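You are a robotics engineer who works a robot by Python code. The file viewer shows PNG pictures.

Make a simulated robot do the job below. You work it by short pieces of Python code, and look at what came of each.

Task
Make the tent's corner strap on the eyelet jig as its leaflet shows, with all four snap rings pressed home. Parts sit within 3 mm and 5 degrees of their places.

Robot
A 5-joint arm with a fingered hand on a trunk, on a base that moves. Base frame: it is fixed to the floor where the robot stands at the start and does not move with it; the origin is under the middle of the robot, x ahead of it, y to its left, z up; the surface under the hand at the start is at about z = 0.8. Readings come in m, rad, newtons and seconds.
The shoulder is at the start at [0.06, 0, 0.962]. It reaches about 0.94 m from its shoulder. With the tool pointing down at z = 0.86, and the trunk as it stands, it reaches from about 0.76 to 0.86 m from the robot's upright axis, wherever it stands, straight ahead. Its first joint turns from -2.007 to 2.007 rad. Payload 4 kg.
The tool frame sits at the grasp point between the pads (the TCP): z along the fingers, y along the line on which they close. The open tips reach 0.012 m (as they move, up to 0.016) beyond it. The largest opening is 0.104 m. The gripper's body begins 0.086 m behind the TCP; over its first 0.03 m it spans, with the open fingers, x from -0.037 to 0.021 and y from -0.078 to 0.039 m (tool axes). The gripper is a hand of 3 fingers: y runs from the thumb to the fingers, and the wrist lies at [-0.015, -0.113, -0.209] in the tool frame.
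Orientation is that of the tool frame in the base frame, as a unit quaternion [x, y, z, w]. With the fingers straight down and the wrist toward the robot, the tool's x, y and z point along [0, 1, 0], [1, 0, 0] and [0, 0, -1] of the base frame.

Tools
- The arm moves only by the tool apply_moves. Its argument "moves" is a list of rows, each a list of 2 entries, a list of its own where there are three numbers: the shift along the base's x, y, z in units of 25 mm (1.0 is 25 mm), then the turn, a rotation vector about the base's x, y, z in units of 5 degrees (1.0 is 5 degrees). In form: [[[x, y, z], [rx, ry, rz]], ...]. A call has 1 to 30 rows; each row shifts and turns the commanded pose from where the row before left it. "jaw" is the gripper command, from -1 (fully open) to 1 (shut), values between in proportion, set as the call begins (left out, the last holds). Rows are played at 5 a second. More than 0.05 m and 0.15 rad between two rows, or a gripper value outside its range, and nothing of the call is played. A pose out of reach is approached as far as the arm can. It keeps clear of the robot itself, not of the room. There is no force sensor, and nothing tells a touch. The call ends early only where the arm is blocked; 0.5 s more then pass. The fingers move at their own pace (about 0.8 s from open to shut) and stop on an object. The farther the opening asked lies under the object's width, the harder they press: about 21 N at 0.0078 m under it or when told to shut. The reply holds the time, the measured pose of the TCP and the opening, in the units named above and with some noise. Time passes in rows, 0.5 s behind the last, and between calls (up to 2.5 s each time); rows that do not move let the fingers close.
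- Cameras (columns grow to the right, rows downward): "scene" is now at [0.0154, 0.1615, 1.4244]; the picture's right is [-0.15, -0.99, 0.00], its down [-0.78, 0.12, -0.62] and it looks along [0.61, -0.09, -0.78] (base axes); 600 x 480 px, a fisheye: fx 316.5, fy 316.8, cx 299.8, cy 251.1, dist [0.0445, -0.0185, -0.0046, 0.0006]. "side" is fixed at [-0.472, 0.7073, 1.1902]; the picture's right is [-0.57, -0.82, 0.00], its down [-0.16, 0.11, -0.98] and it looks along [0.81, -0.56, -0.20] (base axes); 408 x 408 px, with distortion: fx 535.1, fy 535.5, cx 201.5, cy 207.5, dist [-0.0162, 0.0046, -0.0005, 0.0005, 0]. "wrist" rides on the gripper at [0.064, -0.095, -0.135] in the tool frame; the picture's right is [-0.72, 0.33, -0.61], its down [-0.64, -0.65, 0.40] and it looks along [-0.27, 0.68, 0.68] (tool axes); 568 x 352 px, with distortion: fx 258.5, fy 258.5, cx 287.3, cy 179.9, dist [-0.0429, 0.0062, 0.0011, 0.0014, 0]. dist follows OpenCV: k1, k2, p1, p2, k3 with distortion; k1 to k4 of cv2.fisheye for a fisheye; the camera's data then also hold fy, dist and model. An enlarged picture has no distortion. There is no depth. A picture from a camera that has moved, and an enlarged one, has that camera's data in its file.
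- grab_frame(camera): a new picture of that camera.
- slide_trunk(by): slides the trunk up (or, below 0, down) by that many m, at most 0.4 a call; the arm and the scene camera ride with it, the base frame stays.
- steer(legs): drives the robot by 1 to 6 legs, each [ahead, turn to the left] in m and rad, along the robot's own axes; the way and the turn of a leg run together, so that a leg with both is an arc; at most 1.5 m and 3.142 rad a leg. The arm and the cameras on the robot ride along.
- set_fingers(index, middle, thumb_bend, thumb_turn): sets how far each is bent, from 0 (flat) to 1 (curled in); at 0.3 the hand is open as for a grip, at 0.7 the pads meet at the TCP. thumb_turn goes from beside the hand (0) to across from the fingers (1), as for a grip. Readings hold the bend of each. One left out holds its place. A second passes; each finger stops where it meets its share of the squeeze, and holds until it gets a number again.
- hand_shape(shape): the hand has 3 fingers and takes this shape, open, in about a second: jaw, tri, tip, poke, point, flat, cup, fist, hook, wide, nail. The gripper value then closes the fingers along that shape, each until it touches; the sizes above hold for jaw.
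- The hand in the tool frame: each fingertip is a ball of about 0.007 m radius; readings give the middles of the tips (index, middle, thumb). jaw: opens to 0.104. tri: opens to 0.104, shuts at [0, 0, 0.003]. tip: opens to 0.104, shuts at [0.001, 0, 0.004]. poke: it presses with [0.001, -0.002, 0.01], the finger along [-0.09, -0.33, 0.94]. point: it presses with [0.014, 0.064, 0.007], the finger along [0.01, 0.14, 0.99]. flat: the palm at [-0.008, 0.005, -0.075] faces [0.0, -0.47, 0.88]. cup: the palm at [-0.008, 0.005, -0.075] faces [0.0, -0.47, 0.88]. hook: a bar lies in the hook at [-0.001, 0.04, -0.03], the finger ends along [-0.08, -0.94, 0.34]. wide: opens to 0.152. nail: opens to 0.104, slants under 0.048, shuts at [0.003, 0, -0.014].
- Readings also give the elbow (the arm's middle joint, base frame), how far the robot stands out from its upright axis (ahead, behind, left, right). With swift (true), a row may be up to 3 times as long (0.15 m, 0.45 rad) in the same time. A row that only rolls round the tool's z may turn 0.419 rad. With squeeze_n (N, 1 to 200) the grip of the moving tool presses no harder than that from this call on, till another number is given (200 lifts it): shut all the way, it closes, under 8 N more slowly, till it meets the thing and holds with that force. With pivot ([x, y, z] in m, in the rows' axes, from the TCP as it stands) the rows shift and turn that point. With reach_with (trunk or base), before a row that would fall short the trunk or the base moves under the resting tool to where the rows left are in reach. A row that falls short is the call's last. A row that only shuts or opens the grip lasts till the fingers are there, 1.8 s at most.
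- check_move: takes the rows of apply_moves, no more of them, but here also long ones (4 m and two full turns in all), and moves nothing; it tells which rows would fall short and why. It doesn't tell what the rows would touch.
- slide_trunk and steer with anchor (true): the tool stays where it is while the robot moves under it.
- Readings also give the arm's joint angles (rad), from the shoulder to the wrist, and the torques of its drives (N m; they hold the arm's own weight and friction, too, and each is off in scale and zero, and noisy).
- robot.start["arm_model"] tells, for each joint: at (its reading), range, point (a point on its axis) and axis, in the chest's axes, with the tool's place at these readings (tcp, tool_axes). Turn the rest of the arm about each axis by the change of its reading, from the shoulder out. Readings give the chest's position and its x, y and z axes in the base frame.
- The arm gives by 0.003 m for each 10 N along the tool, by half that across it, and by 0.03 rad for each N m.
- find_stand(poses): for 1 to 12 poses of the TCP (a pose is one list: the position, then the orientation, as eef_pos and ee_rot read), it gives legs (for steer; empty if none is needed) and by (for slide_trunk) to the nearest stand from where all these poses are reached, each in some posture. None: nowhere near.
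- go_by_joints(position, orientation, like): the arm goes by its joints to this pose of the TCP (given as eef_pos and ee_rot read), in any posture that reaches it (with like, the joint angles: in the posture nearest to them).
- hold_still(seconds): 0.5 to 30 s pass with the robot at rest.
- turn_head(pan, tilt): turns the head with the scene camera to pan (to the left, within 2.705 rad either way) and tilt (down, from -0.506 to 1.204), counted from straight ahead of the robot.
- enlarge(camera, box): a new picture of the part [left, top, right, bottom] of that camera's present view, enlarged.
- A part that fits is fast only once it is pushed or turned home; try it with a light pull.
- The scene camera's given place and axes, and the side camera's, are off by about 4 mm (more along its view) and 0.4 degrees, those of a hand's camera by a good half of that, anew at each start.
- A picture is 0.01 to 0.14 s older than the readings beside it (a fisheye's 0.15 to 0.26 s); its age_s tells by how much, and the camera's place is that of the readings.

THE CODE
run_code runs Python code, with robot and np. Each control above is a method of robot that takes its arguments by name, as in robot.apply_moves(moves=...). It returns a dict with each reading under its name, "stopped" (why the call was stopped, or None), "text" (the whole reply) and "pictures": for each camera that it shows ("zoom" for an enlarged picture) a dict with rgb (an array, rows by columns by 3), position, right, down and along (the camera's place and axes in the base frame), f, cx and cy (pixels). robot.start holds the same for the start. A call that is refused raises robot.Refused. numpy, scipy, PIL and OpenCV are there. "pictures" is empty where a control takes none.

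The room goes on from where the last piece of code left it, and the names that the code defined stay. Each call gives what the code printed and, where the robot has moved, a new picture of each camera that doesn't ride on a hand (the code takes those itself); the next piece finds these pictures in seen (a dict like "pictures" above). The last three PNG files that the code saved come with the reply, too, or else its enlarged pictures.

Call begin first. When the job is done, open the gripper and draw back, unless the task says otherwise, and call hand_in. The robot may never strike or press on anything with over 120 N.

Request:
begin()

```text
The code runs in /workdir/runs/start0.
clock: 0.0
eef_pos: [0.5842, -0.3392, 1.0197]
ee_rot: [0.885, 0.466, 0.0, 0.001]
opening: 0.1035
shape: jaw
bend: [0.3, 0.3, 0.3, 0.97]
fingertips: [[0.0062, 0.0585, 0.0026], [-0.0115, 0.0595, 0.0051], [-0.0004, -0.0594, 0.002]]
joint angles: [0.599, 0.363, 0.0, 1.419, 0.0, 0.716, 0.002]
joint torques: [-0.2, -13.82, -0.25, -9.32, -0.04, -0.56, -0.03]
elbow: [0.1865, -0.0908, 1.2691]
trunk travel left (down, up): [-0.475, 0.515]
robot x, y, heading: [-0.002, 0.0034, 0.003]
stands out: [0.646, 0.286, 0.326, 0.398]
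chest position: [-0.0009, 0.0008, 0.9624]
chest axes: [[1.0, 0.0, 0.0], [0.0, 1.0, 0.0], [0.0, 0.0, 1.0]]
head pan, tilt: [-0.15, 0.901]
at 0 s; pictures: scene, side
```

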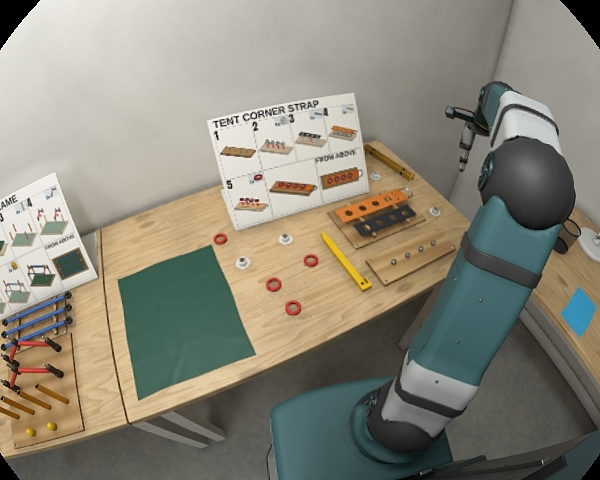

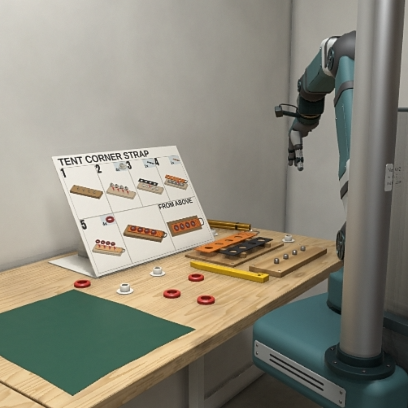

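```python
from PIL import Image
import cv2
print(robot.start.keys())
print(robot.start['arm_model'])
def save(p,name):
    Image.fromarray(np.asarray(p['rgb']).astype(np.uint8)).save(name)
r=robot.enlarge(camera='scene',box=[200,85,380,235]); save(r['pictures']['zoom'],'a.png'); print(r['text']); print({k:v for k,v in r['pictures']['zoom'].items() if k!='rgb'}, r['pictures']['zoom']['rgb'].shape)
r=robot.enlarge(camera='scene',box=[315,130,475,300]); save(r['pictures']['zoom'],'b.png')
r=robot.enlarge(camera='side',box=[45,140,215,280]); save(r['pictures']['zoom'],'c.png')
```

```text
dict_keys(['stopped', 'text', 'clock', 'eef_pos', 'ee_rot', 'opening', 'shape', 'bend', 'fingertips', 'joint angles', 'joint torques', 'elbow', 'trunk travel left (down, up)', 'robot x, y, heading', 'stands out', 'chest position', 'chest axes', 'head pan, tilt', 'pictures', 'arm_model'])
{'at': [0.59865, 0.36233, 0.0, 1.41843, 0.0, 0.71489, 0.00105], 'range': [[-1.95477, 1.95477], [-0.31416, 2.70526], [0.0, 0.0], [0.03491, 2.56563], [0.0, 0.0], [-2.00713, 2.00713], [-3.00197, 3.00197]], 'point': [[0.06, 0.0, -0.0999], [0.06, 0.0, 0.0001], [0.0898, -0.0203, 0.0953], [0.1882, -0.0875, 0.3041], [0.2863, -0.1544, 0.317], [0.4812, -0.2873, 0.2668], [0.516, -0.3111, 0.2109]], 'axis': [[0.0, 0.0, -1.0], [0.5636, 0.8261, 0.0], [0.0, 0.0, 0.0], [0.5636, 0.8261, 0.0], [0.0, 0.0, 0.0], [0.5636, 0.8261, 0.0], [0.4973, -0.3392, -0.7985]], 'slides': [False, False, False, False, False, False, False], 'tcp': [0.5835, -0.3388, 0.0576], 'tool_axes': [[0.5643, 0.8256, 0.0007], [0.8256, -0.5643, 0.0002], [0.0005, 0.0005, -1.0]]}
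2.98 times; it has an f, cx and cy of its own
{'position': array([0.0154, 0.1615, 1.4244]), 'right': array([-0.1487, -0.9889,  0.    ]), 'down': array([-0.7752,  0.1166, -0.6209]), 'along': array([ 0.614 , -0.0923, -0.7839]), 'f': 941.8, 'cx': 334.3, 'cy': 601.9, 'age_s': 0.184} (600, 600, 3)
at 0 s; pictures: a.png, b.png, c.png
```

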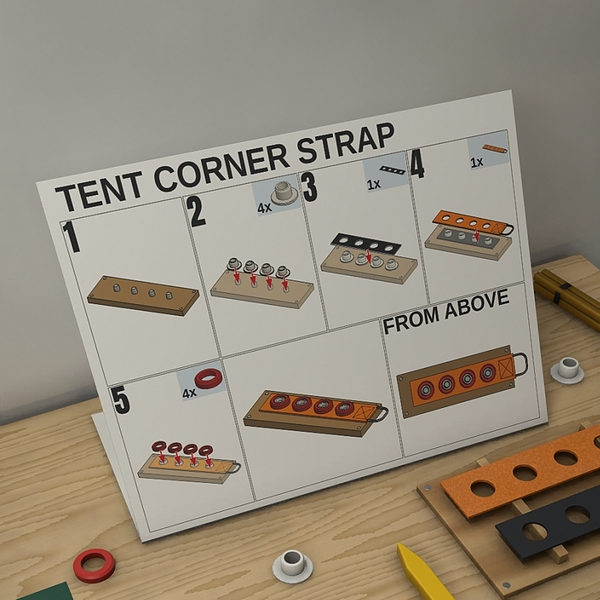

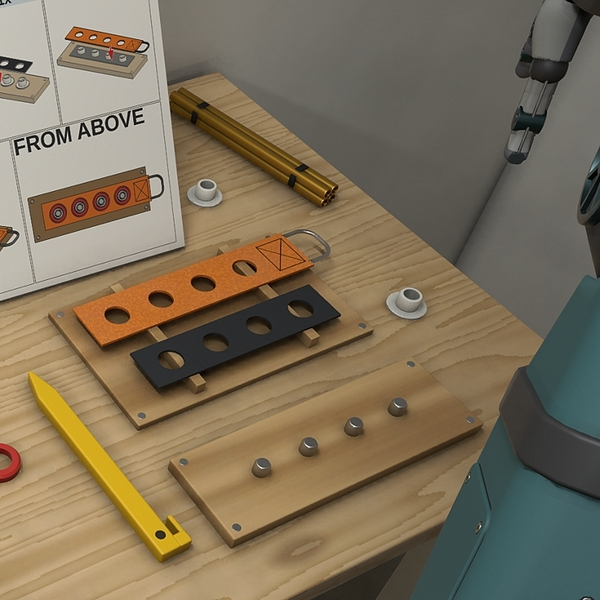

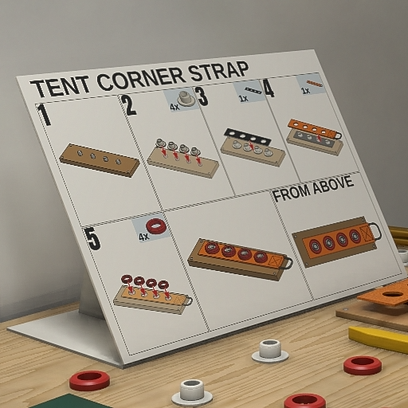

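```python
r=robot.enlarge(camera='scene',box=[212,112,297,172]); save(r['pictures']['zoom'],'a.png'); print(r['text'])
r=robot.enlarge(camera='scene',box=[285,97,370,157]); save(r['pictures']['zoom'],'b.png')
r=robot.enlarge(camera='scene',box=[265,145,370,215]); save(r['pictures']['zoom'],'c.png')
```

```text
6.48 times; it has an f, cx and cy of its own
at 0 s; pictures: a.png, b.png, c.png
```

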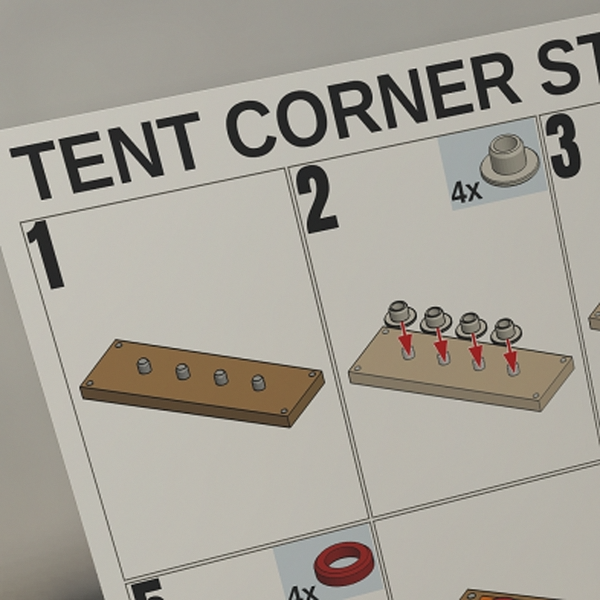

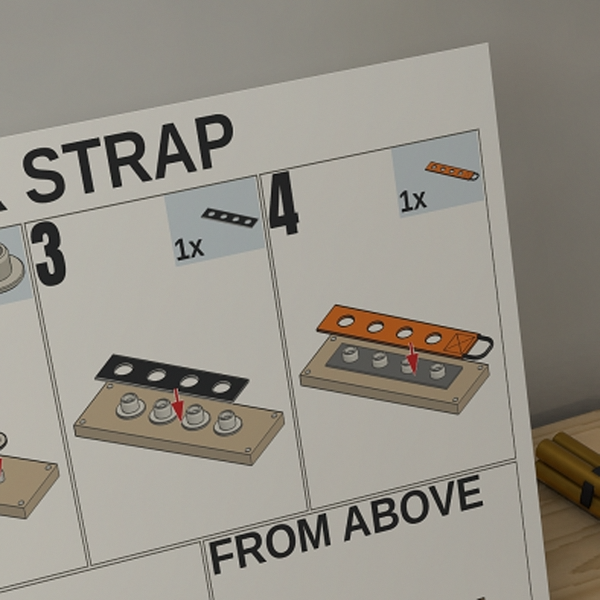

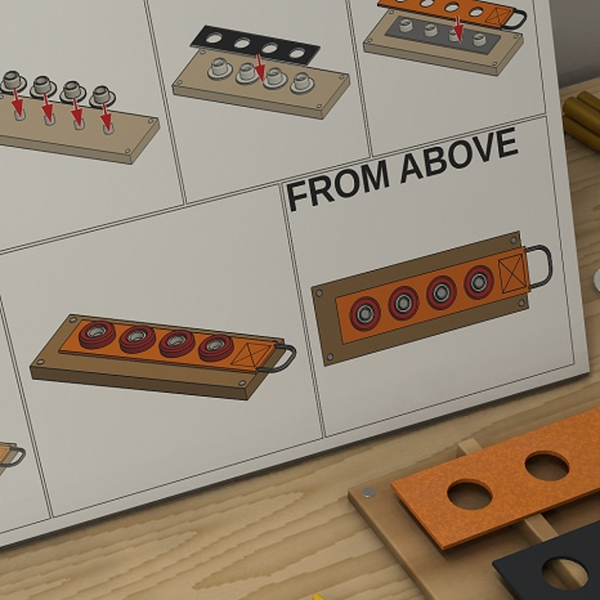

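```python
from scipy.spatial.transform import Rotation as Rot
def ray(p,u,v):
    d=p['along']+p['right']*(u-p['cx'])/p['f']+p['down']*(v-p['cy'])/p.get('fy',p['f'])
    return d/np.linalg.norm(d)
def onz(p,u,v,z):
    d=ray(p,u,v); o=np.array(p['position']); return o+d*(z-o[2])/d[2]
def proj(p,X):
    d=np.array(X)-p['position']; z=d@p['along']
    return np.array([p['cx']+p['f']*(d@p['right'])/z,p['cy']+p['f']*(d@p['down'])/z])
r=robot.enlarge(camera='scene',box=[200,215,330,325]); A=r['pictures']['zoom']; save(A,'a.png'); print(r['text'])
r=robot.enlarge(camera='scene',box=[355,215,465,295]); B=r['pictures']['zoom'];save(B,'b.png')
r=robot.enlarge(camera='scene',box=[325,160,445,255]); C=r['pictures']['zoom'];save(C,'c.png')
print({k:v for k,v in robot.start['pictures']['scene'].items() if k!='rgb'})
```

```text
4.43 times; it has an f, cx and cy of its own
{'position': array([0.0154, 0.1615, 1.4244]), 'right': array([-0.1487, -0.9889,  0.    ]), 'down': array([-0.7752,  0.1166, -0.6209]), 'along': array([ 0.614 , -0.0923, -0.7839]), 'f': 316.5, 'cx': 299.8, 'cy': 251.1, 'fy': 316.8, 'dist': array([ 0.0445, -0.0185, -0.0046,  0.0006]), 'model': 'fisheye', 'age_s': 0.184}
at 0 s; pictures: a.png, b.png, c.png
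```

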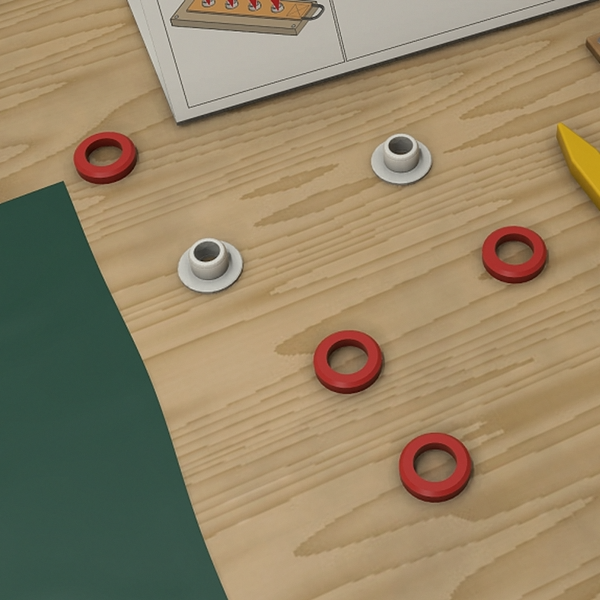

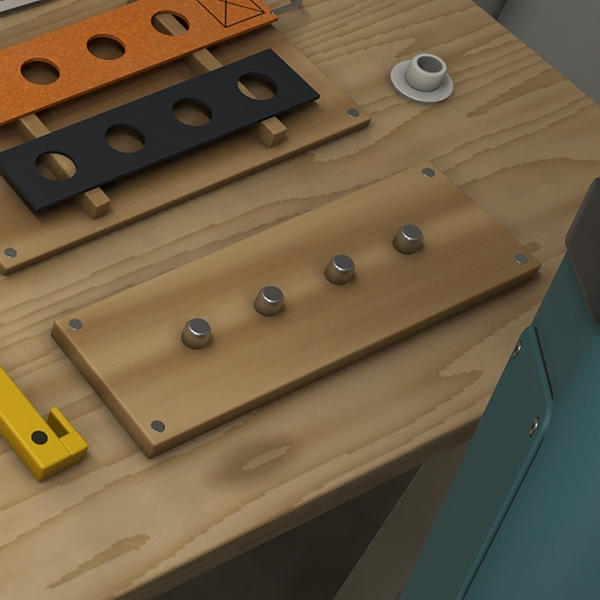

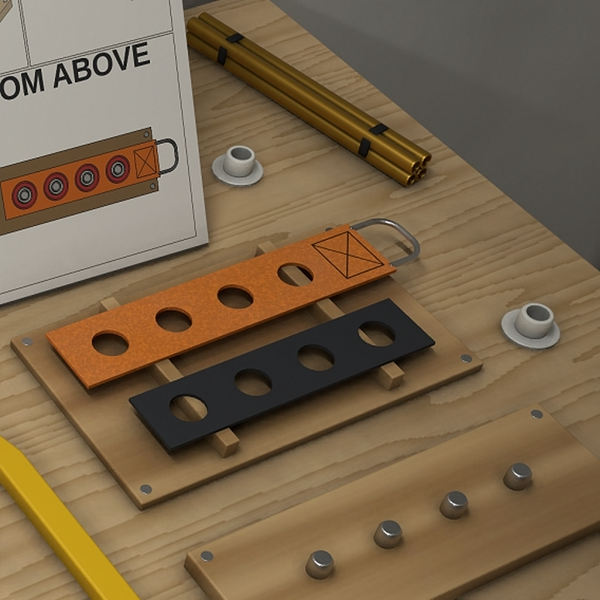

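```python
np.set_printoptions(precision=4,suppress=True)
for n,(u,v) in dict(r1=(105,155),r2=(515,252),r3=(348,359),r4=(436,465)).items(): print(n,onz(A,u,v,0.805))
for n,(u,v) in dict(e1=(210,266),e2=(401,160)).items(): print(n,onz(A,u,v,0.801))
for n,(u,v) in dict(e3=(237,170),e4=(531,329)).items(): print(n,onz(C,u,v,0.801))
print(np.linalg.norm(onz(A,399,466,0.805)-onz(A,473,466,0.805)),np.linalg.norm(onz(A,177,266,0.801)-onz(A,243,266,0.801)),np.linalg.norm(onz(A,189,255,0.813)-onz(A,226,255,0.813)))
for (u,v) in [(198,327),(270,295),(341,264),(410,233)]: print('peg',onz(B,u,v,0.822))
for (u,v) in [(75,325),(158,427),(520,259),(428,173)]: print('jig',onz(B,u,v,0.812))
for (u,v) in [(188,408),(252,382),(315,357),(376,333),(129,398),(168,448),(435,342),(389,298)]: print('blk',onz(C,u,v,0.82))
for (u,v) in [(110,343),(173,319),(235,296),(294,274),(47,333),(87,388),(396,268),(350,226)]: print('org',onz(C,u,v,0.82))
for (u,v) in [(208,245),(0,302)]: print('leaf',onz(C,u,v,0.8))
print('leaf',onz(A,178,123,0.8))
```

```text
r1 [0.5727 0.2883 0.805 ]
r2 [0.4679 0.0646 0.805 ]
r3 [0.4125 0.1623 0.805 ]
r4 [0.3448 0.1255 0.805 ]
e1 [0.4863 0.2314 0.801 ]
e2 [0.5467 0.1183 0.801 ]
e3 [ 0.7686 -0.1976  0.801 ]
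e4 [ 0.5898 -0.3322  0.801 ]
0.03642682957094123 0.03627887692762081 0.020067512508880572
peg [ 0.4232 -0.1323  0.822 ]
peg [ 0.437  -0.1748  0.822 ]
peg [ 0.4508 -0.2179  0.822 ]
peg [ 0.4652 -0.2615  0.822 ]
jig [ 0.4404 -0.0764  0.812 ]
jig [ 0.3757 -0.0982  0.812 ]
jig [ 0.4474 -0.3177  0.812 ]
jig [ 0.5117 -0.2963  0.812 ]
blk [ 0.5403 -0.0935  0.82  ]
blk [ 0.5547 -0.1364  0.82  ]
blk [ 0.5689 -0.1798  0.82  ]
blk [ 0.5829 -0.223   0.82  ]
blk [ 0.553  -0.0619  0.82  ]
blk [ 0.5123 -0.0738  0.82  ]
blk [ 0.5703 -0.2553  0.82  ]
blk [ 0.6111 -0.242   0.82  ]
org [ 0.5985 -0.062   0.82  ]
org [ 0.6129 -0.105   0.82  ]
org [ 0.627  -0.1485  0.82  ]
org [ 0.6408 -0.1911  0.82  ]
org [ 0.6125 -0.0265  0.82  ]
org [ 0.5644 -0.0396  0.82  ]
org [ 0.6366 -0.2564  0.82  ]
org [ 0.6795 -0.2418  0.82  ]
leaf [ 0.6971 -0.1558  0.8   ]
leaf [ 0.6641 -0.0092  0.8   ]
leaf [0.5962 0.2464 0.8   ]
at 0 s; pictures: none, as the robot has not moved
```

```python
def info(r):
    print({k:r[k] for k in ['stopped','clock','eef_pos','ee_rot','opening','bend','joint angles','joint torques','robot x, y, heading','chest position'] if k in r})
r=robot.grab_frame(camera='wrist'); save(r['pictures']['wrist'],'a.png'); print({k:v for k,v in r['pictures']['wrist'].items() if k!='rgb'})
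r=robot.turn_head(pan=-1.3,tilt=1.1); print(r['pictures'].keys()); 
r=robot.grab_frame(camera='scene'); P1=r['pictures']['scene']; save(P1,'b.png')
r=robot.turn_head(pan=1.2,tilt=1.1)
r=robot.grab_frame(camera='scene'); P2=r['pictures']['scene']; save(P2,'c.png')
r=robot.turn_head(pan=-0.15,tilt=1.2)
print(r['text'])
```

```text
{'position': array([ 0.5435, -0.2328,  1.1556]), 'right': array([-0.1369, -0.7775,  0.6138]), 'down': array([-0.9003, -0.1609, -0.4045]), 'along': array([ 0.4133, -0.608 , -0.678 ]), 'f': 258.5, 'cx': 287.3, 'cy': 179.9, 'fy': 258.5, 'dist': array([-0.0429,  0.0062,  0.0011,  0.0014,  0.    ]), 'model': 'radial', 'age_s': 0.119}
dict_keys([])
clock: 6.3
eef_pos: [0.5842, -0.3392, 1.0197]
ee_rot: [0.885, 0.466, 0.0, 0.001]
opening: 0.1035
shape: jaw
bend: [0.3, 0.3, 0.3, 0.97]
fingertips: [[0.0062, 0.0585, 0.0026], [-0.0115, 0.0595, 0.0051], [-0.0004, -0.0594, 0.002]]
joint angles: [0.599, 0.363, 0.0, 1.419, 0.0, 0.716, 0.002]
joint torques: [-0.09, -13.63, -0.2, -9.22, -0.06, -0.55, 0.02]
elbow: [0.1889, -0.0881, 1.2666]
trunk travel left (down, up): [-0.475, 0.515]
robot x, y, heading: [-0.002, 0.0034, 0.003]
stands out: [0.646, 0.286, 0.326, 0.398]
chest position: [-0.0009, 0.0008, 0.9624]
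chest axes: [[1.0, 0.0, 0.0], [0.0, 1.0, 0.0], [0.0, 0.0, 1.0]]
head pan, tilt: [-0.148, 1.201]
at 6 s; pictures: scene, side, a.png, b.png, c.png
```

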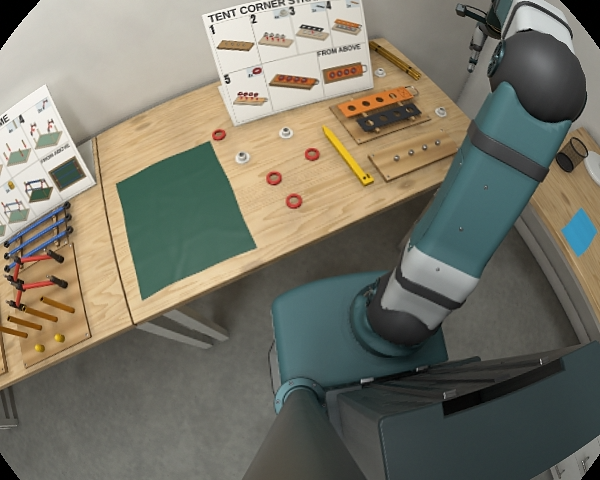

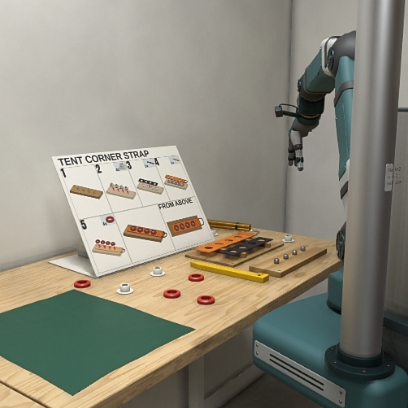

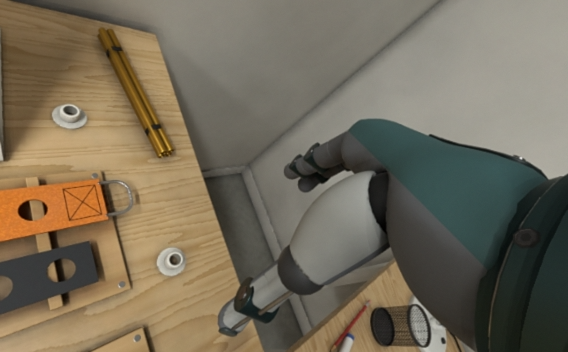

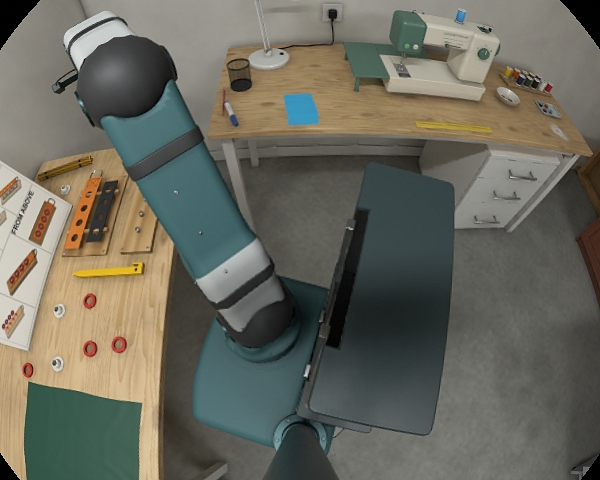

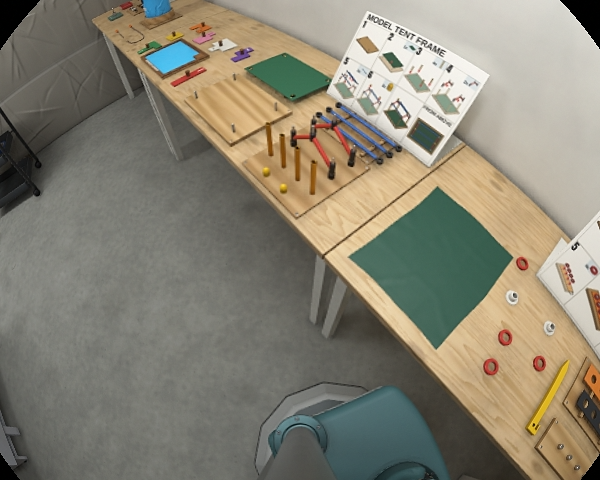

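```python
def ray(p,u,v):
    fy=p.get('fy',p['f'])
    K=np.array([[p['f'],0,p['cx']],[0,fy,p['cy']],[0,0,1.]])
    pt=np.array([[[u,v]]],dtype=np.float64)
    if p.get('model')=='fisheye':
        x,y=cv2.fisheye.undistortPoints(pt,K,np.array(p['dist'],float)).ravel()
    elif 'dist' in p and p.get('dist') is not None:
        x,y=cv2.undistortPoints(pt,K,np.array(p['dist'],float)).ravel()
    else:
        x,y=(u-p['cx'])/p['f'],(v-p['cy'])/fy
    d=p['along']+p['right']*x+p['down']*y
    return d/np.linalg.norm(d)
nn=np.array([np.cos(np.radians(18.1)),np.sin(np.radians(18.1)),0]); tt=np.array([nn[1],-nn[0],0])
def nt(X): return np.array([X@nn,X@tt,X[2]])
S=seen['scene']
print('front edge',[nt(onz(S,u,v,0.8)) for u,v in [(0,386),(135,325),(300,250),(425,196),(385,38),(95,140),(470,135)]])
print('desk2',[nt(onz(P1,u,v,0.78)) for u,v in [(209,136),(400,137),(590,152),(228,47)]])
print('desk2 leg foot',nt(onz(P1,252,228,0)))
print('leg feet',nt(onz(S,228,340,0)),nt(onz(S,208,348,0)),nt(onz(P2,330,336,0)))
print('base',[nt(onz(S,u,v,0.3)) for u,v in [(272,303),(330,275),(380,272)]])
am=robot.start['arm_model']
Q0=np.array(am['at']); PT=np.array(am['point']); AX=np.array(am['axis']); 
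print(np.array(am['tool_axes']))
T0=np.eye(4); T0[:3,3]=am['tcp']; T0[:3,:3]=Rot.from_matrix(np.array(am['tool_axes']).T).as_matrix()
def fk_chest(q,allp=False):
    T=np.eye(4); pts=[]
    for i in range(7):
        pts.append(T[:3,:3]@PT[i]+T[:3,3])
        if np.linalg.norm(AX[i])<0.5: continue
        R=Rot.from_rotvec(AX[i]/np.linalg.norm(AX[i])*(q[i]-Q0[i])).as_matrix()
        M=np.eye(4); M[:3,:3]=R; M[:3,3]=PT[i]-R@PT[i]
        T=T@M
    return (T@T0,np.array(pts)) if allp else T@T0
T,pts=fk_chest([0,0,0,0,0,0,0],True); print(T,pts)
print(robot.find_stand(poses=[[0.444,-0.1966,0.83]+list(Rot.from_matrix(np.array([-tt,nn,[0,0,-1]]).T).as_quat()),[0.62,-0.139,0.83]+list(Rot.from_matrix(np.array([-tt,nn,[0,0,-1]]).T).as_quat())])['text'])
```

```text
front edge [array([ 0.2686, -0.8964,  0.8   ]), array([ 0.2623, -0.4301,  0.8   ]), array([ 0.2582, -0.0517,  0.8   ]), array([0.2488, 0.2697, 0.8   ]), array([0.8439, 0.5779, 0.8   ]), array([ 0.8374, -0.4343,  0.8   ]), array([0.3547, 0.53  , 0.8   ])]
desk2 [array([0.2312, 0.5956, 0.78  ]), array([-0.3368,  0.5679,  0.78  ]), array([-1.248 ,  0.6071,  0.78  ]), array([0.2372, 1.1761, 0.78  ])]
desk2 leg foot [0.2049 0.7431 0.    ]
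leg feet [ 0.2976 -0.3893  0.    ] [ 0.3023 -0.4882  0.    ] [ 0.3256 -0.3699  0.    ]
base [array([ 0.297 , -0.1432,  0.3   ]), array([0.2965, 0.0903, 0.3   ]), array([0.2214, 0.2631, 0.3   ])]
[[ 0.5643  0.8256  0.0007]
 [ 0.8256 -0.5643  0.0002]
 [ 0.0005  0.0005 -1.    ]]
[[ 0.     -0.7986  0.6018  0.0952]
 [ 1.      0.      0.      0.0151]
 [-0.      0.6018  0.7986  0.9294]
 [ 0.      0.      0.      1.    ]] [[ 0.06    0.     -0.0999]
 [ 0.06    0.      0.0001]
 [ 0.06    0.      0.1019]
 [ 0.0974 -0.      0.3394]
 [ 0.06   -0.      0.4528]
 [ 0.0599  0.      0.694 ]
 [ 0.0599  0.      0.764 ]]
legs: None
by: None
at 6 s; pictures: scene, side
```

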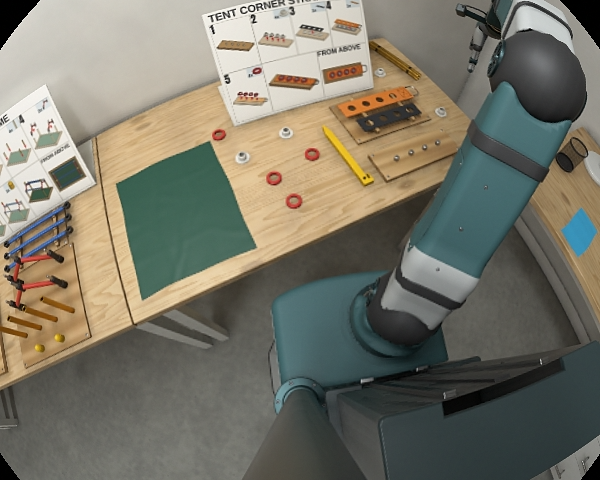

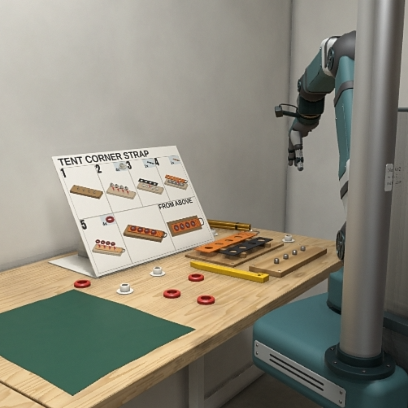

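```python
from scipy.optimize import least_squares
LAST=[None]
def rd():
    r=robot.hold_still(seconds=0.5); LAST[0]=r; return r
def chestT(r=None):
    r=r or LAST[0]
    T=np.eye(4); T[:3,:3]=np.array(r['chest axes']).T; T[:3,3]=r['chest position']; return T
def shoulder(r=None):
    return (chestT(r)@np.array([0.06,0,0,1]))[:3]
def Rdown(h): 
    return np.array([[-np.sin(h),np.cos(h),0],[np.cos(h),np.sin(h),0],[0,0,-1.]]).T
def head_for(p,sh=None):
    sh=shoulder() if sh is None else sh
    d=np.array(p)[:2]-sh[:2]; return np.arctan2(d[1],d[0])-np.arcsin(0.0151/np.linalg.norm(d))
r=rd()
CMD={'p':np.array(r['eef_pos']),'R':Rot.from_quat(r['ee_rot']).as_matrix()}
def rows_for(poses):
    p,R=CMD['p'].copy(),CMD['R'].copy(); rows=[]
    for (p2,R2) in poses:
        rows.append([list(map(float,(p2-p)/0.025)),list(map(float,Rot.from_matrix(R2@R.T).as_rotvec()/np.radians(5)))])
        p,R=p2,R2
    return rows
def line(p0,p1,step):
    n=max(1,int(np.ceil(np.linalg.norm(np.array(p1)-p0)/step)))
    return [np.array(p0)+(np.array(p1)-p0)*(i+1)/n for i in range(n)]
tgt=np.array([0.47,0.0,1.02])
ps=line(CMD['p'],tgt,0.03)
poses=[(p,Rdown(head_for(p))) for p in ps]
print(robot.check_move(moves=rows_for(poses))['text'])
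print(nt(onz(P1,508,232,0)),nt(onz(P1,455,228,0)))
```

```text
every row is in reach
fingertips at the last pose, as now bent (base frame): [[0.528, 0.005, 1.016], [0.528, -0.012, 1.015], [0.411, 0.003, 1.018]]
[-1.2868  0.6675  0.    ] [-0.9163  0.7019  0.    ]
at 7 s; pictures: scene, side
```

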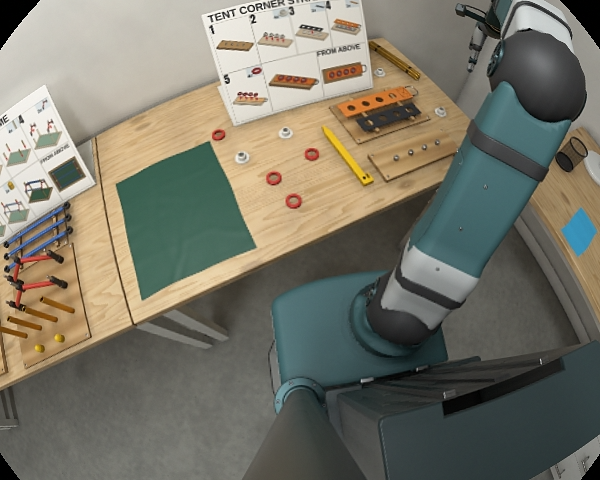

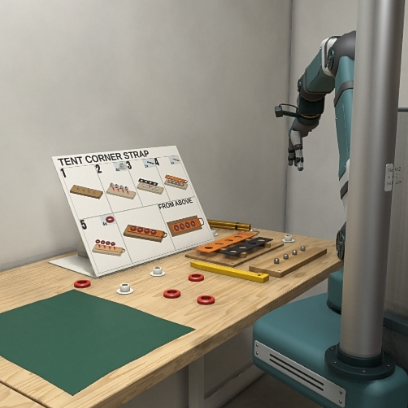

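```python
def play(poses,**kw):
    out=None
    for i in range(0,len(poses),30):
        ch=poses[i:i+30]
        out=robot.apply_moves(moves=rows_for(ch),**kw); LAST[0]=out
        CMD['p'],CMD['R']=np.array(ch[-1][0]).copy(),ch[-1][1].copy()
        if out['stopped']:
            print('STOPPED',out['stopped']); print(out['text']); raise RuntimeError('stopped')
    return out
def err(r=None):
    r=r or LAST[0]
    return (np.array(r['eef_pos'])-CMD['p'])*1000, np.degrees(Rot.from_matrix(Rot.from_quat(r['ee_rot']).as_matrix()@CMD['R'].T).as_rotvec())
r=play(poses); print(r['text'],r['pictures'].keys(),err())
r=robot.grab_frame(camera='wrist'); W1=r['pictures']['wrist']; save(W1,'a.png')
r=robot.turn_head(pan=-1.0,tilt=1.2)
```

```text
clock: 9.9
eef_pos: [0.47, 0.0009, 1.0204]
ee_rot: [0.72, 0.694, 0.0, 0.0]
opening: 0.1035
shape: jaw
bend: [0.3, 0.3, 0.3, 0.97]
fingertips: [[0.0062, 0.0585, 0.0026], [-0.0115, 0.0595, 0.0051], [-0.0004, -0.0594, 0.002]]
joint angles: [0.035, -0.269, 0.0, 2.145, 0.0, 0.62, 0.0]
joint torques: [-0.53, -5.19, -0.23, -8.99, -0.07, -0.57, -0.07]
elbow: [0.0082, 0.0041, 1.3012]
joints allow a turn about the tool's z of: [0.0, 0.0]
trunk travel left (down, up): [-0.475, 0.515]
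robot x, y, heading: [-0.002, 0.0034, 0.003]
stands out: [0.545, 0.286, 0.326, 0.326]
chest position: [-0.0009, 0.0009, 0.9624]
chest axes: [[1.0, 0.0, 0.0], [0.0, 1.0, -0.0001], [0.0, 0.0001, 1.0]]
head pan, tilt: [-0.148, 1.201] dict_keys([]) (array([0. , 0.9, 0.4]), array([0.    , 0.    , 0.1107]))
at 11 s; pictures: scene, side, a.png
```

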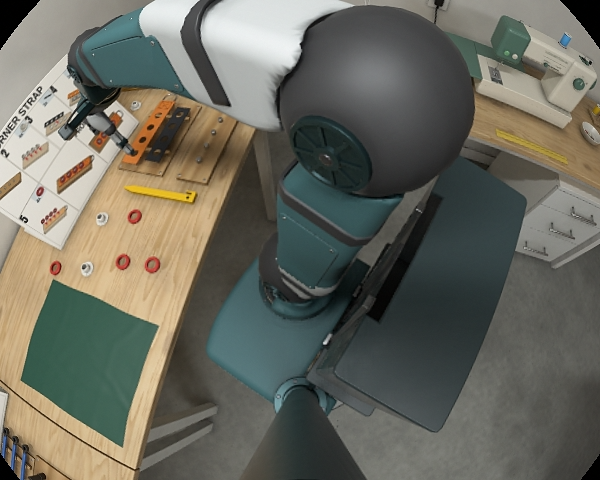

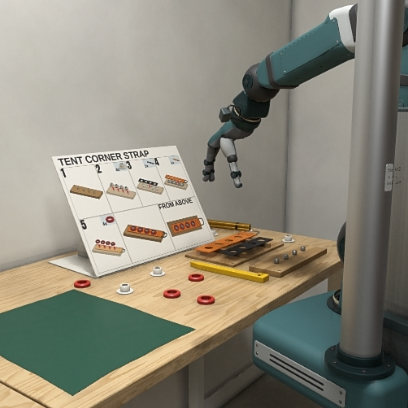

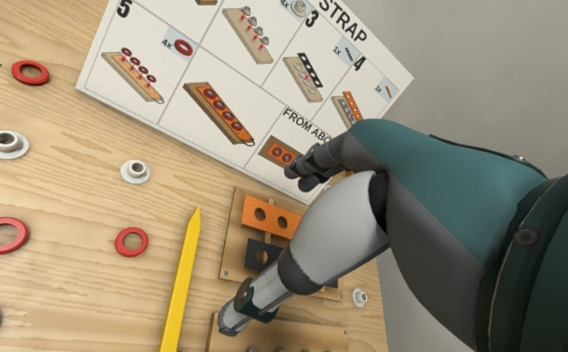

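```python
S2=seen['scene']
r=robot.slide_trunk(by=0.3); LAST[0]=r; info(r)
CMD['p']=CMD['p']+np.array([0,0,0.3])
r=robot.turn_head(pan=-1.3,tilt=1.1)
r=robot.grab_frame(camera='scene'); P3=r['pictures']['scene']; save(P3,'b.png')
r=robot.turn_head(pan=0.3,tilt=1.2)
print(P1['position'],P3['position'])
```

```text
{'stopped': None, 'clock': 15.7, 'eef_pos': [0.4691, 0.0002, 1.3184], 'ee_rot': [0.72, 0.694, 0.0, 0.0], 'opening': 0.1035, 'bend': [0.3, 0.3, 0.3, 0.97], 'joint angles': [0.035, -0.269, 0.0, 2.149, 0.0, 0.616, 0.0], 'joint torques': [-0.29, -5.11, 0.06, -9.25, -0.04, -0.49, 0.0], 'robot x, y, heading': [-0.002, 0.0034, 0.003], 'chest position': [-0.0015, 0.0005, 1.2623]}
[-0.043   0.1116  1.4104] [-0.0431  0.1117  1.7108]
at 19 s; pictures: scene, side, b.png
```

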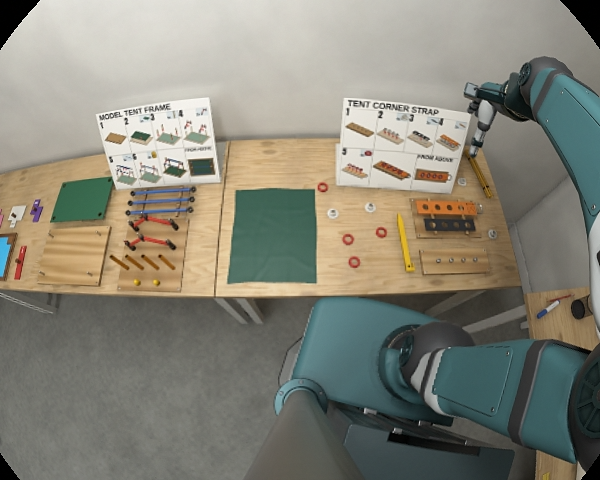

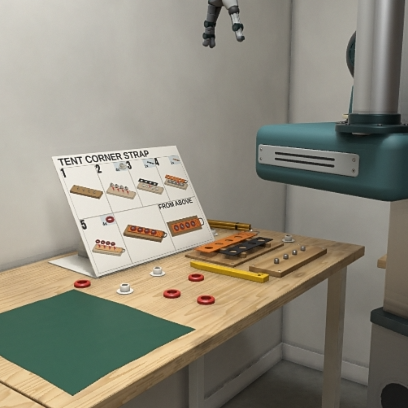

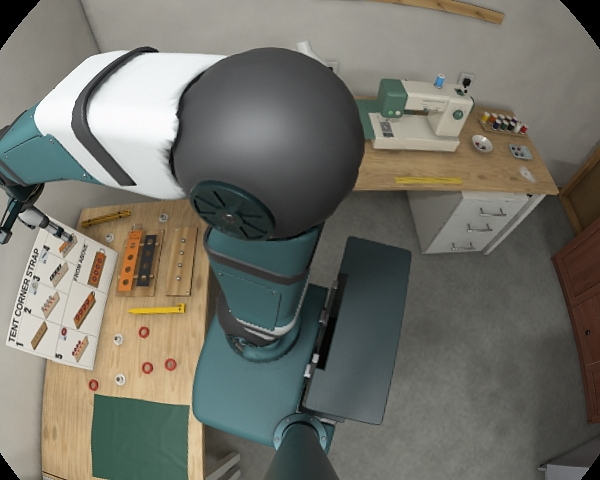

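```python
S3=seen['scene']; SD3=seen['side']
def tri(*obs):
    A_=np.zeros((3,3)); b=np.zeros(3)
    for p,u,v in obs:
        d=ray(p,u,v); M=np.eye(3)-np.outer(d,d); A_+=M; b+=M@np.array(p['position'])
    X=np.linalg.solve(A_,b)
    res=[np.linalg.norm(np.cross(X-p['position'],ray(p,u,v)))*1000 for p,u,v in obs]
    return X,np.array(res)
print('column corners')
for a,b in [((369,164),(349,237)),((454,184),(411,252)),((432,434),(381,424)),((310,409),(304,406))]:
    print(tri((P1,*a),(P3,*b)))
X,e=tri((P1,590,152),(P3,558,191)); print('desk',nt(X),e)
X,e=tri((P1,416,124),(P3,395,180)); print('ruler',nt(X),e)
X,e=tri((P1,209,136),(S3,527,294)); print('desk corner',nt(X),e)
X,e=tri((S3,522,286),(SD3,364,247)); print('table corner',nt(X),e)
for z in (0.72,0.75,0.78): print(nt(onz(P1,209,136,z)),nt(onz(P1,400,137,z)))
print('platform',[onz(S,u,v,0.78) for u,v in [(272,303),(330,275),(380,272),(281,390),(447,360)]])
print('leaflet top', [nt(tri((S3,*a),(SD3,*b))[0]) for a,b in [((344,98),(51,155)),((472,111),(176,145)),((336,185),(97,277)),((452,193),(212,245))]])
print('tablelegs',nt(onz(S3,262,322,0)),nt(onz(S3,246,323,0)),nt(onz(S3,428,312,0)))
```

```text
column corners
(array([-0.0607, -0.3435,  0.943 ]), array([0.6034, 0.6034]))
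(array([-0.2381, -0.3378,  0.9554]), array([0.4151, 0.4151]))
(array([-0.2376,  0.1194,  0.9594]), array([0.8069, 0.8069]))
(array([-0.0526,  0.1167,  1.1381]), array([1.1506, 1.1506]))
desk [-1.3626  0.6694  0.723 ] [4.1053 4.1053]
ruler [-0.4288  0.6742  0.7456] [0.8416 0.8416]
desk corner [0.2563 0.6836 0.7056] [4.2001 4.2001]
table corner [0.2699 0.5926 0.7929] [4.534 4.534]
[0.2538 0.6636 0.72  ] [-0.3683  0.6334  0.72  ]
[0.2425 0.6296 0.75  ] [-0.3526  0.6006  0.75  ]
[0.2312 0.5956 0.78  ] [-0.3368  0.5679  0.78  ]
platform [array([0.1325, 0.2006, 0.78  ]), array([0.1733, 0.0751, 0.78  ]), array([ 0.1633, -0.0309,  0.78  ]), array([-0.0399,  0.2061,  0.78  ]), array([-0.046, -0.134,  0.78 ])]
leaflet top [array([ 0.7886, -0.0431,  1.0644]), array([0.7749, 0.3825, 1.0627]), array([ 0.6427, -0.0512,  0.8036]), array([0.6375, 0.3847, 0.7823])]
tablelegs [ 0.3082 -0.3828  0.    ] [ 0.3023 -0.4704  0.    ] [0.3335 0.552  0.    ]
at 19 s; pictures: none, as the robot has not moved
```

```python
RNG=np.array(am['range'])
def ik(p,R,C,q0=None):
    idx=[0,1,3,5,6]
    q=np.array([0,0.3,0,1.6,0,0.6,0.]) if q0 is None else np.array(q0,float)
    def f(x):
        qq=q.copy(); qq[idx]=x; T=C@fk_chest(qq)
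        return np.r_[T[:3,3]-p,0.2*Rot.from_matrix(T[:3,:3]@R.T).as_rotvec()]
    s=least_squares(f,q[idx]); qq=q.copy(); qq[idx]=s.x
    return qq,np.linalg.norm(s.fun)
for cn in (-0.04,-0.08):
  for dz in (0,0.1,0.2):
    C=np.eye(4); C[:3,:3]=Rot.from_euler('z',18.1,degrees=True).as_matrix(); C[:3,3]=cn*nn+0.339*tt+[0,0,0.962+dz]
    sh=(C@[0.06,0,0,1])[:3]
    print(cn,dz)
    for name,p in dict(jig=[0.444,-0.1966,0.82],jighi=[0.444,-0.1966,0.93],r1=[0.5727,0.2883,0.81],r1hi=[0.5727,0.2883,0.9],e3=[0.7686,-0.1976,0.81]).items():
        q,e=ik(np.array(p),Rdown(head_for(p,sh)),C); print('  ',name,q[[0,1,3,5,6]],round(e,4))
print(RNG)
```

```text
-0.04 0
   jig [ 0.0027 -0.1113  2.6645 -0.0573 -0.0001] 0.0
   jighi [ 0.0027 -0.3944  2.506   0.3843 -0.0001] 0.0
   r1 [-0.5965  0.9571  1.0256  0.5131 -0.0001] 0.0
   r1hi [-0.5965  0.8764  0.9155  0.7039 -0.0001] 0.0
   e3 [ 0.1572  0.6621  1.5674  0.2663 -0.0001] 0.0
-0.04 0.1
   jig [ 0.0027  0.3058  2.6869 -0.4969 -0.0001] 0.0
   jighi [ 0.0027 -0.1458  2.6553 -0.0136 -0.0001] 0.0
   r1 [-0.5965  1.1092  1.0337  0.3529 -0.0001] 0.0
   r1hi [-0.5965  0.9697  1.0315  0.4946 -0.0001] 0.0
   e3 [ 0.1572  0.8432  1.5734  0.0792 -0.0001] 0.0
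-0.04 0.2
   jig [ 0.0027  0.7517  2.5837 -0.8396 -0.0001] 0.0
   jighi [ 0.0027  0.2603  2.6906 -0.4551 -0.0001] 0.0
   r1 [-0.5965  1.3188  0.9233  0.2537 -0.0001] 0.0
   r1hi [-0.5965  1.1275  1.0283  0.34   -0.0001] 0.0
   e3 [ 0.1572  1.0629  1.4946 -0.0617 -0.0001] 0.0
-0.08 0
   jig [ 0.0024 -0.001   2.5453 -0.0485 -0.0001] 0.0
   jighi [ 0.0024 -0.2599  2.4023  0.3534 -0.0001] 0.0
   r1 [-0.5679  1.1091  0.7374  0.6493 -0.0001] 0.0
   r1hi [-0.5679  1.0707  0.557   0.8682 -0.0001] 0.0
   e3 [ 0.1482  0.7688  1.3748  0.3522 -0.0001] 0.0
-0.08 0.1
   jig [ 0.0024  0.3561  2.5649 -0.4252 -0.0001] 0.0
   jighi [ 0.0024 -0.0312  2.5372 -0.0102 -0.0001] 0.0
   r1 [-0.5679  1.2517  0.7491  0.495  -0.0001] 0.0
   r1hi [-0.5679  1.1195  0.746   0.6303 -0.0001] 0.0
   e3 [ 0.1482  0.9372  1.3811  0.1775 -0.0001] 0.0
-0.08 0.2
   jig [ 0.0024  0.7468  2.4732 -0.7242 -0.0001] 0.0
   jighi [ 0.0024  0.3172  2.5682 -0.3896 -0.0001] 0.0
   r1 [-0.5679  1.4882  0.5718  0.4358 -0.0001] 0.0
   r1hi [-0.5679  1.2705  0.7413  0.484  -0.0001] 0.0
   e3 [ 0.1482  1.1482  1.2965  0.0511 -0.0001] 0.0
[[-1.9548  1.9548]
 [-0.3142  2.7053]
 [ 0.      0.    ]
 [ 0.0349  2.5656]
 [ 0.      0.    ]
 [-2.0071  2.0071]
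 [-3.002   3.002 ]]
at 19 s; pictures: none, as the robot has not moved
```

```python
def base_state(r=None):
    C=chestT(r); h=np.arctan2(C[1,0],C[0,0]); return nt(C[:3,3]),np.degrees(h)-18.1
r=robot.steer(legs=[[0,np.radians(53.1)]]); LAST[0]=r; info(r); print(base_state())
c,phi=base_state()
d=(0.339-c[1])/np.sin(np.radians(phi)); print(d)
r=robot.steer(legs=[[-d*0.75,0]]); LAST[0]=r; info(r); print(base_state())
r=robot.turn_head(pan=-2.2,tilt=1.1)
```

```text
{'stopped': None, 'clock': 21.8, 'eef_pos': [0.2817, 0.3754, 1.3193], 'ee_rot': [0.335, 0.942, -0.001, 0.0], 'opening': 0.1035, 'bend': [0.3, 0.3, 0.3, 0.97], 'joint angles': [0.037, -0.269, 0.0, 2.147, 0.0, 0.618, 0.0], 'joint torques': [-0.23, -4.4, 0.27, -9.27, -0.03, -0.57, 0.06], 'robot x, y, heading': [0.0027, -0.0022, 0.928], 'chest position': [-0.0016, 0.0005, 1.2623]}
(array([-0.0014, -0.001 ,  1.2623]), np.float64(34.85821553127597))
0.59482768868696
{'stopped': None, 'clock': 24.5, 'eef_pos': [0.0138, 0.0183, 1.3181], 'ee_rot': [0.335, 0.942, -0.001, -0.001], 'opening': 0.1035, 'bend': [0.3, 0.3, 0.3, 0.97], 'joint angles': [0.035, -0.269, 0.0, 2.147, 0.0, 0.618, 0.0], 'joint torques': [-0.15, -4.95, -0.24, -9.46, -0.09, -0.45, 0.01], 'robot x, y, heading': [-0.2658, -0.358, 0.923], 'chest position': [-0.2695, -0.356, 1.2619]}
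(array([-0.3668,  0.2547,  1.2619]), np.float64(34.800920458401876))
at 27 s; pictures: scene, side
```

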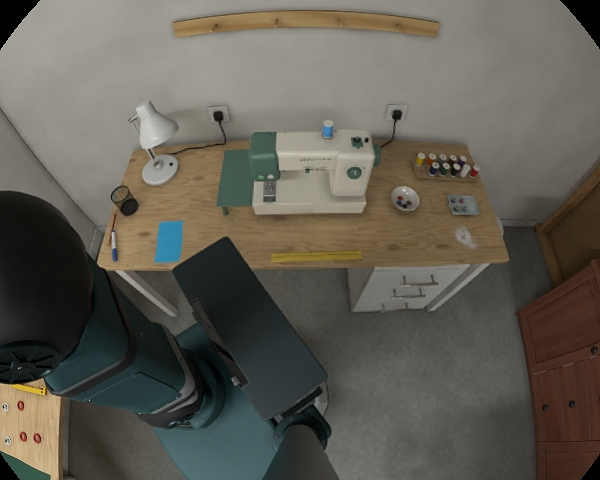

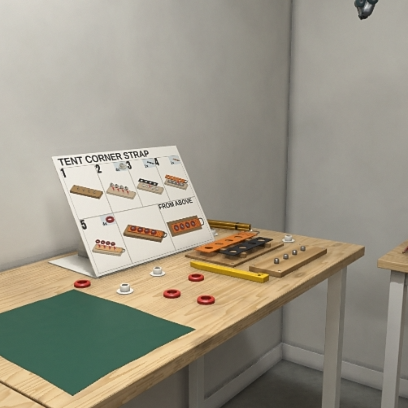

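```python
S4=seen['scene']
for a,b in [((98,264),(209,136)),((509,260),(590,152))]:
    X,e=tri((S4,*a),(P1,*b)); print(nt(X),e)
print('drawer',nt(onz(S4,353,312,0)),'leg',nt(onz(S4,176,315,0)))
c,phi=base_state()
d=(0.339-c[1])/np.sin(np.radians(phi)); print(d)
r=robot.steer(legs=[[-d,0]]); LAST[0]=r; print(r['stopped'],base_state())
c,phi=base_state()
r=robot.steer(legs=[[0,-np.radians(phi)]]); LAST[0]=r; print(r['stopped'],base_state())
r=robot.turn_head(pan=-0.2,tilt=1.0)
```

```text
[0.2593 0.6726 0.7171] [5.0058 5.0058]
[-1.3444  0.6557  0.7334] [6.7353 6.7353]
drawer [-0.8262  0.6896  0.    ] leg [0.1911 0.6801 0.    ]
0.14778297309042837
None (array([-0.4874,  0.3392,  1.2617]), np.float64(34.90748712087307))
None (array([-0.4857,  0.3376,  1.2627]), np.float64(-0.1307129562891518))
at 33 s; pictures: scene, side
```

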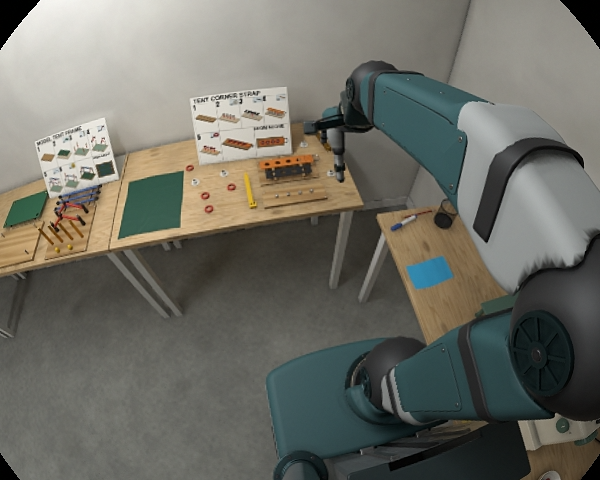

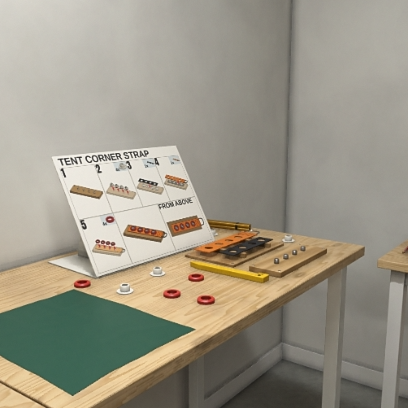

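```python
c,phi=base_state()
r=robot.steer(legs=[[-0.105-c[0],0]]); LAST[0]=r; print(r['stopped'],base_state()); print(r['text'])
r=robot.slide_trunk(by=-0.27); LAST[0]=r; info(r); print(base_state())
r=robot.turn_head(pan=-0.15,tilt=0.95)
```

```text
None (array([-0.1132,  0.3373,  1.2618]), np.float64(0.35125537200638135))
clock: 36.3
eef_pos: [0.4423, -0.2058, 1.3184]
ee_rot: [0.598, 0.801, 0.0, 0.001]
opening: 0.1035
shape: jaw
bend: [0.3, 0.3, 0.3, 0.97]
fingertips: [[0.0062, 0.0585, 0.0026], [-0.0115, 0.0595, 0.0051], [-0.0004, -0.0594, 0.002]]
joint angles: [0.035, -0.267, 0.0, 2.147, 0.0, 0.616, 0.0]
joint torques: [-0.19, -4.52, -0.21, -9.04, -0.03, -0.62, 0.0]
elbow: [0.0046, -0.3516, 1.5977]
trunk travel left (down, up): [-0.775, 0.215]
robot x, y, heading: [-0.0036, -0.3566, 0.316]
stands out: [0.545, 0.286, 0.326, 0.326]
chest position: [-0.0028, -0.3558, 1.2618]
chest axes: [[0.9486, 0.3165, 0.0004], [-0.3165, 0.9486, -0.0001], [-0.0004, 0.0, 1.0]]
head pan, tilt: [-0.202, 0.998]
{'stopped': None, 'clock': 40.0, 'eef_pos': [0.4434, -0.2072, 1.0493], 'ee_rot': [0.599, 0.801, 0.001, 0.0], 'opening': 0.1035, 'bend': [0.3, 0.3, 0.3, 0.97], 'joint angles': [0.037, -0.267, 0.0, 2.152, 0.0, 0.611, -0.002], 'joint torques': [-0.12, -4.12, -0.01, -9.0, -0.07, -0.63, 0.01], 'robot x, y, heading': [-0.0036, -0.3566, 0.316], 'chest position': [-0.0031, -0.3555, 0.9952]}
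(array([-0.1134,  0.3369,  0.9952]), np.float64(0.35125537200638135))
at 41 s; pictures: scene, side
```

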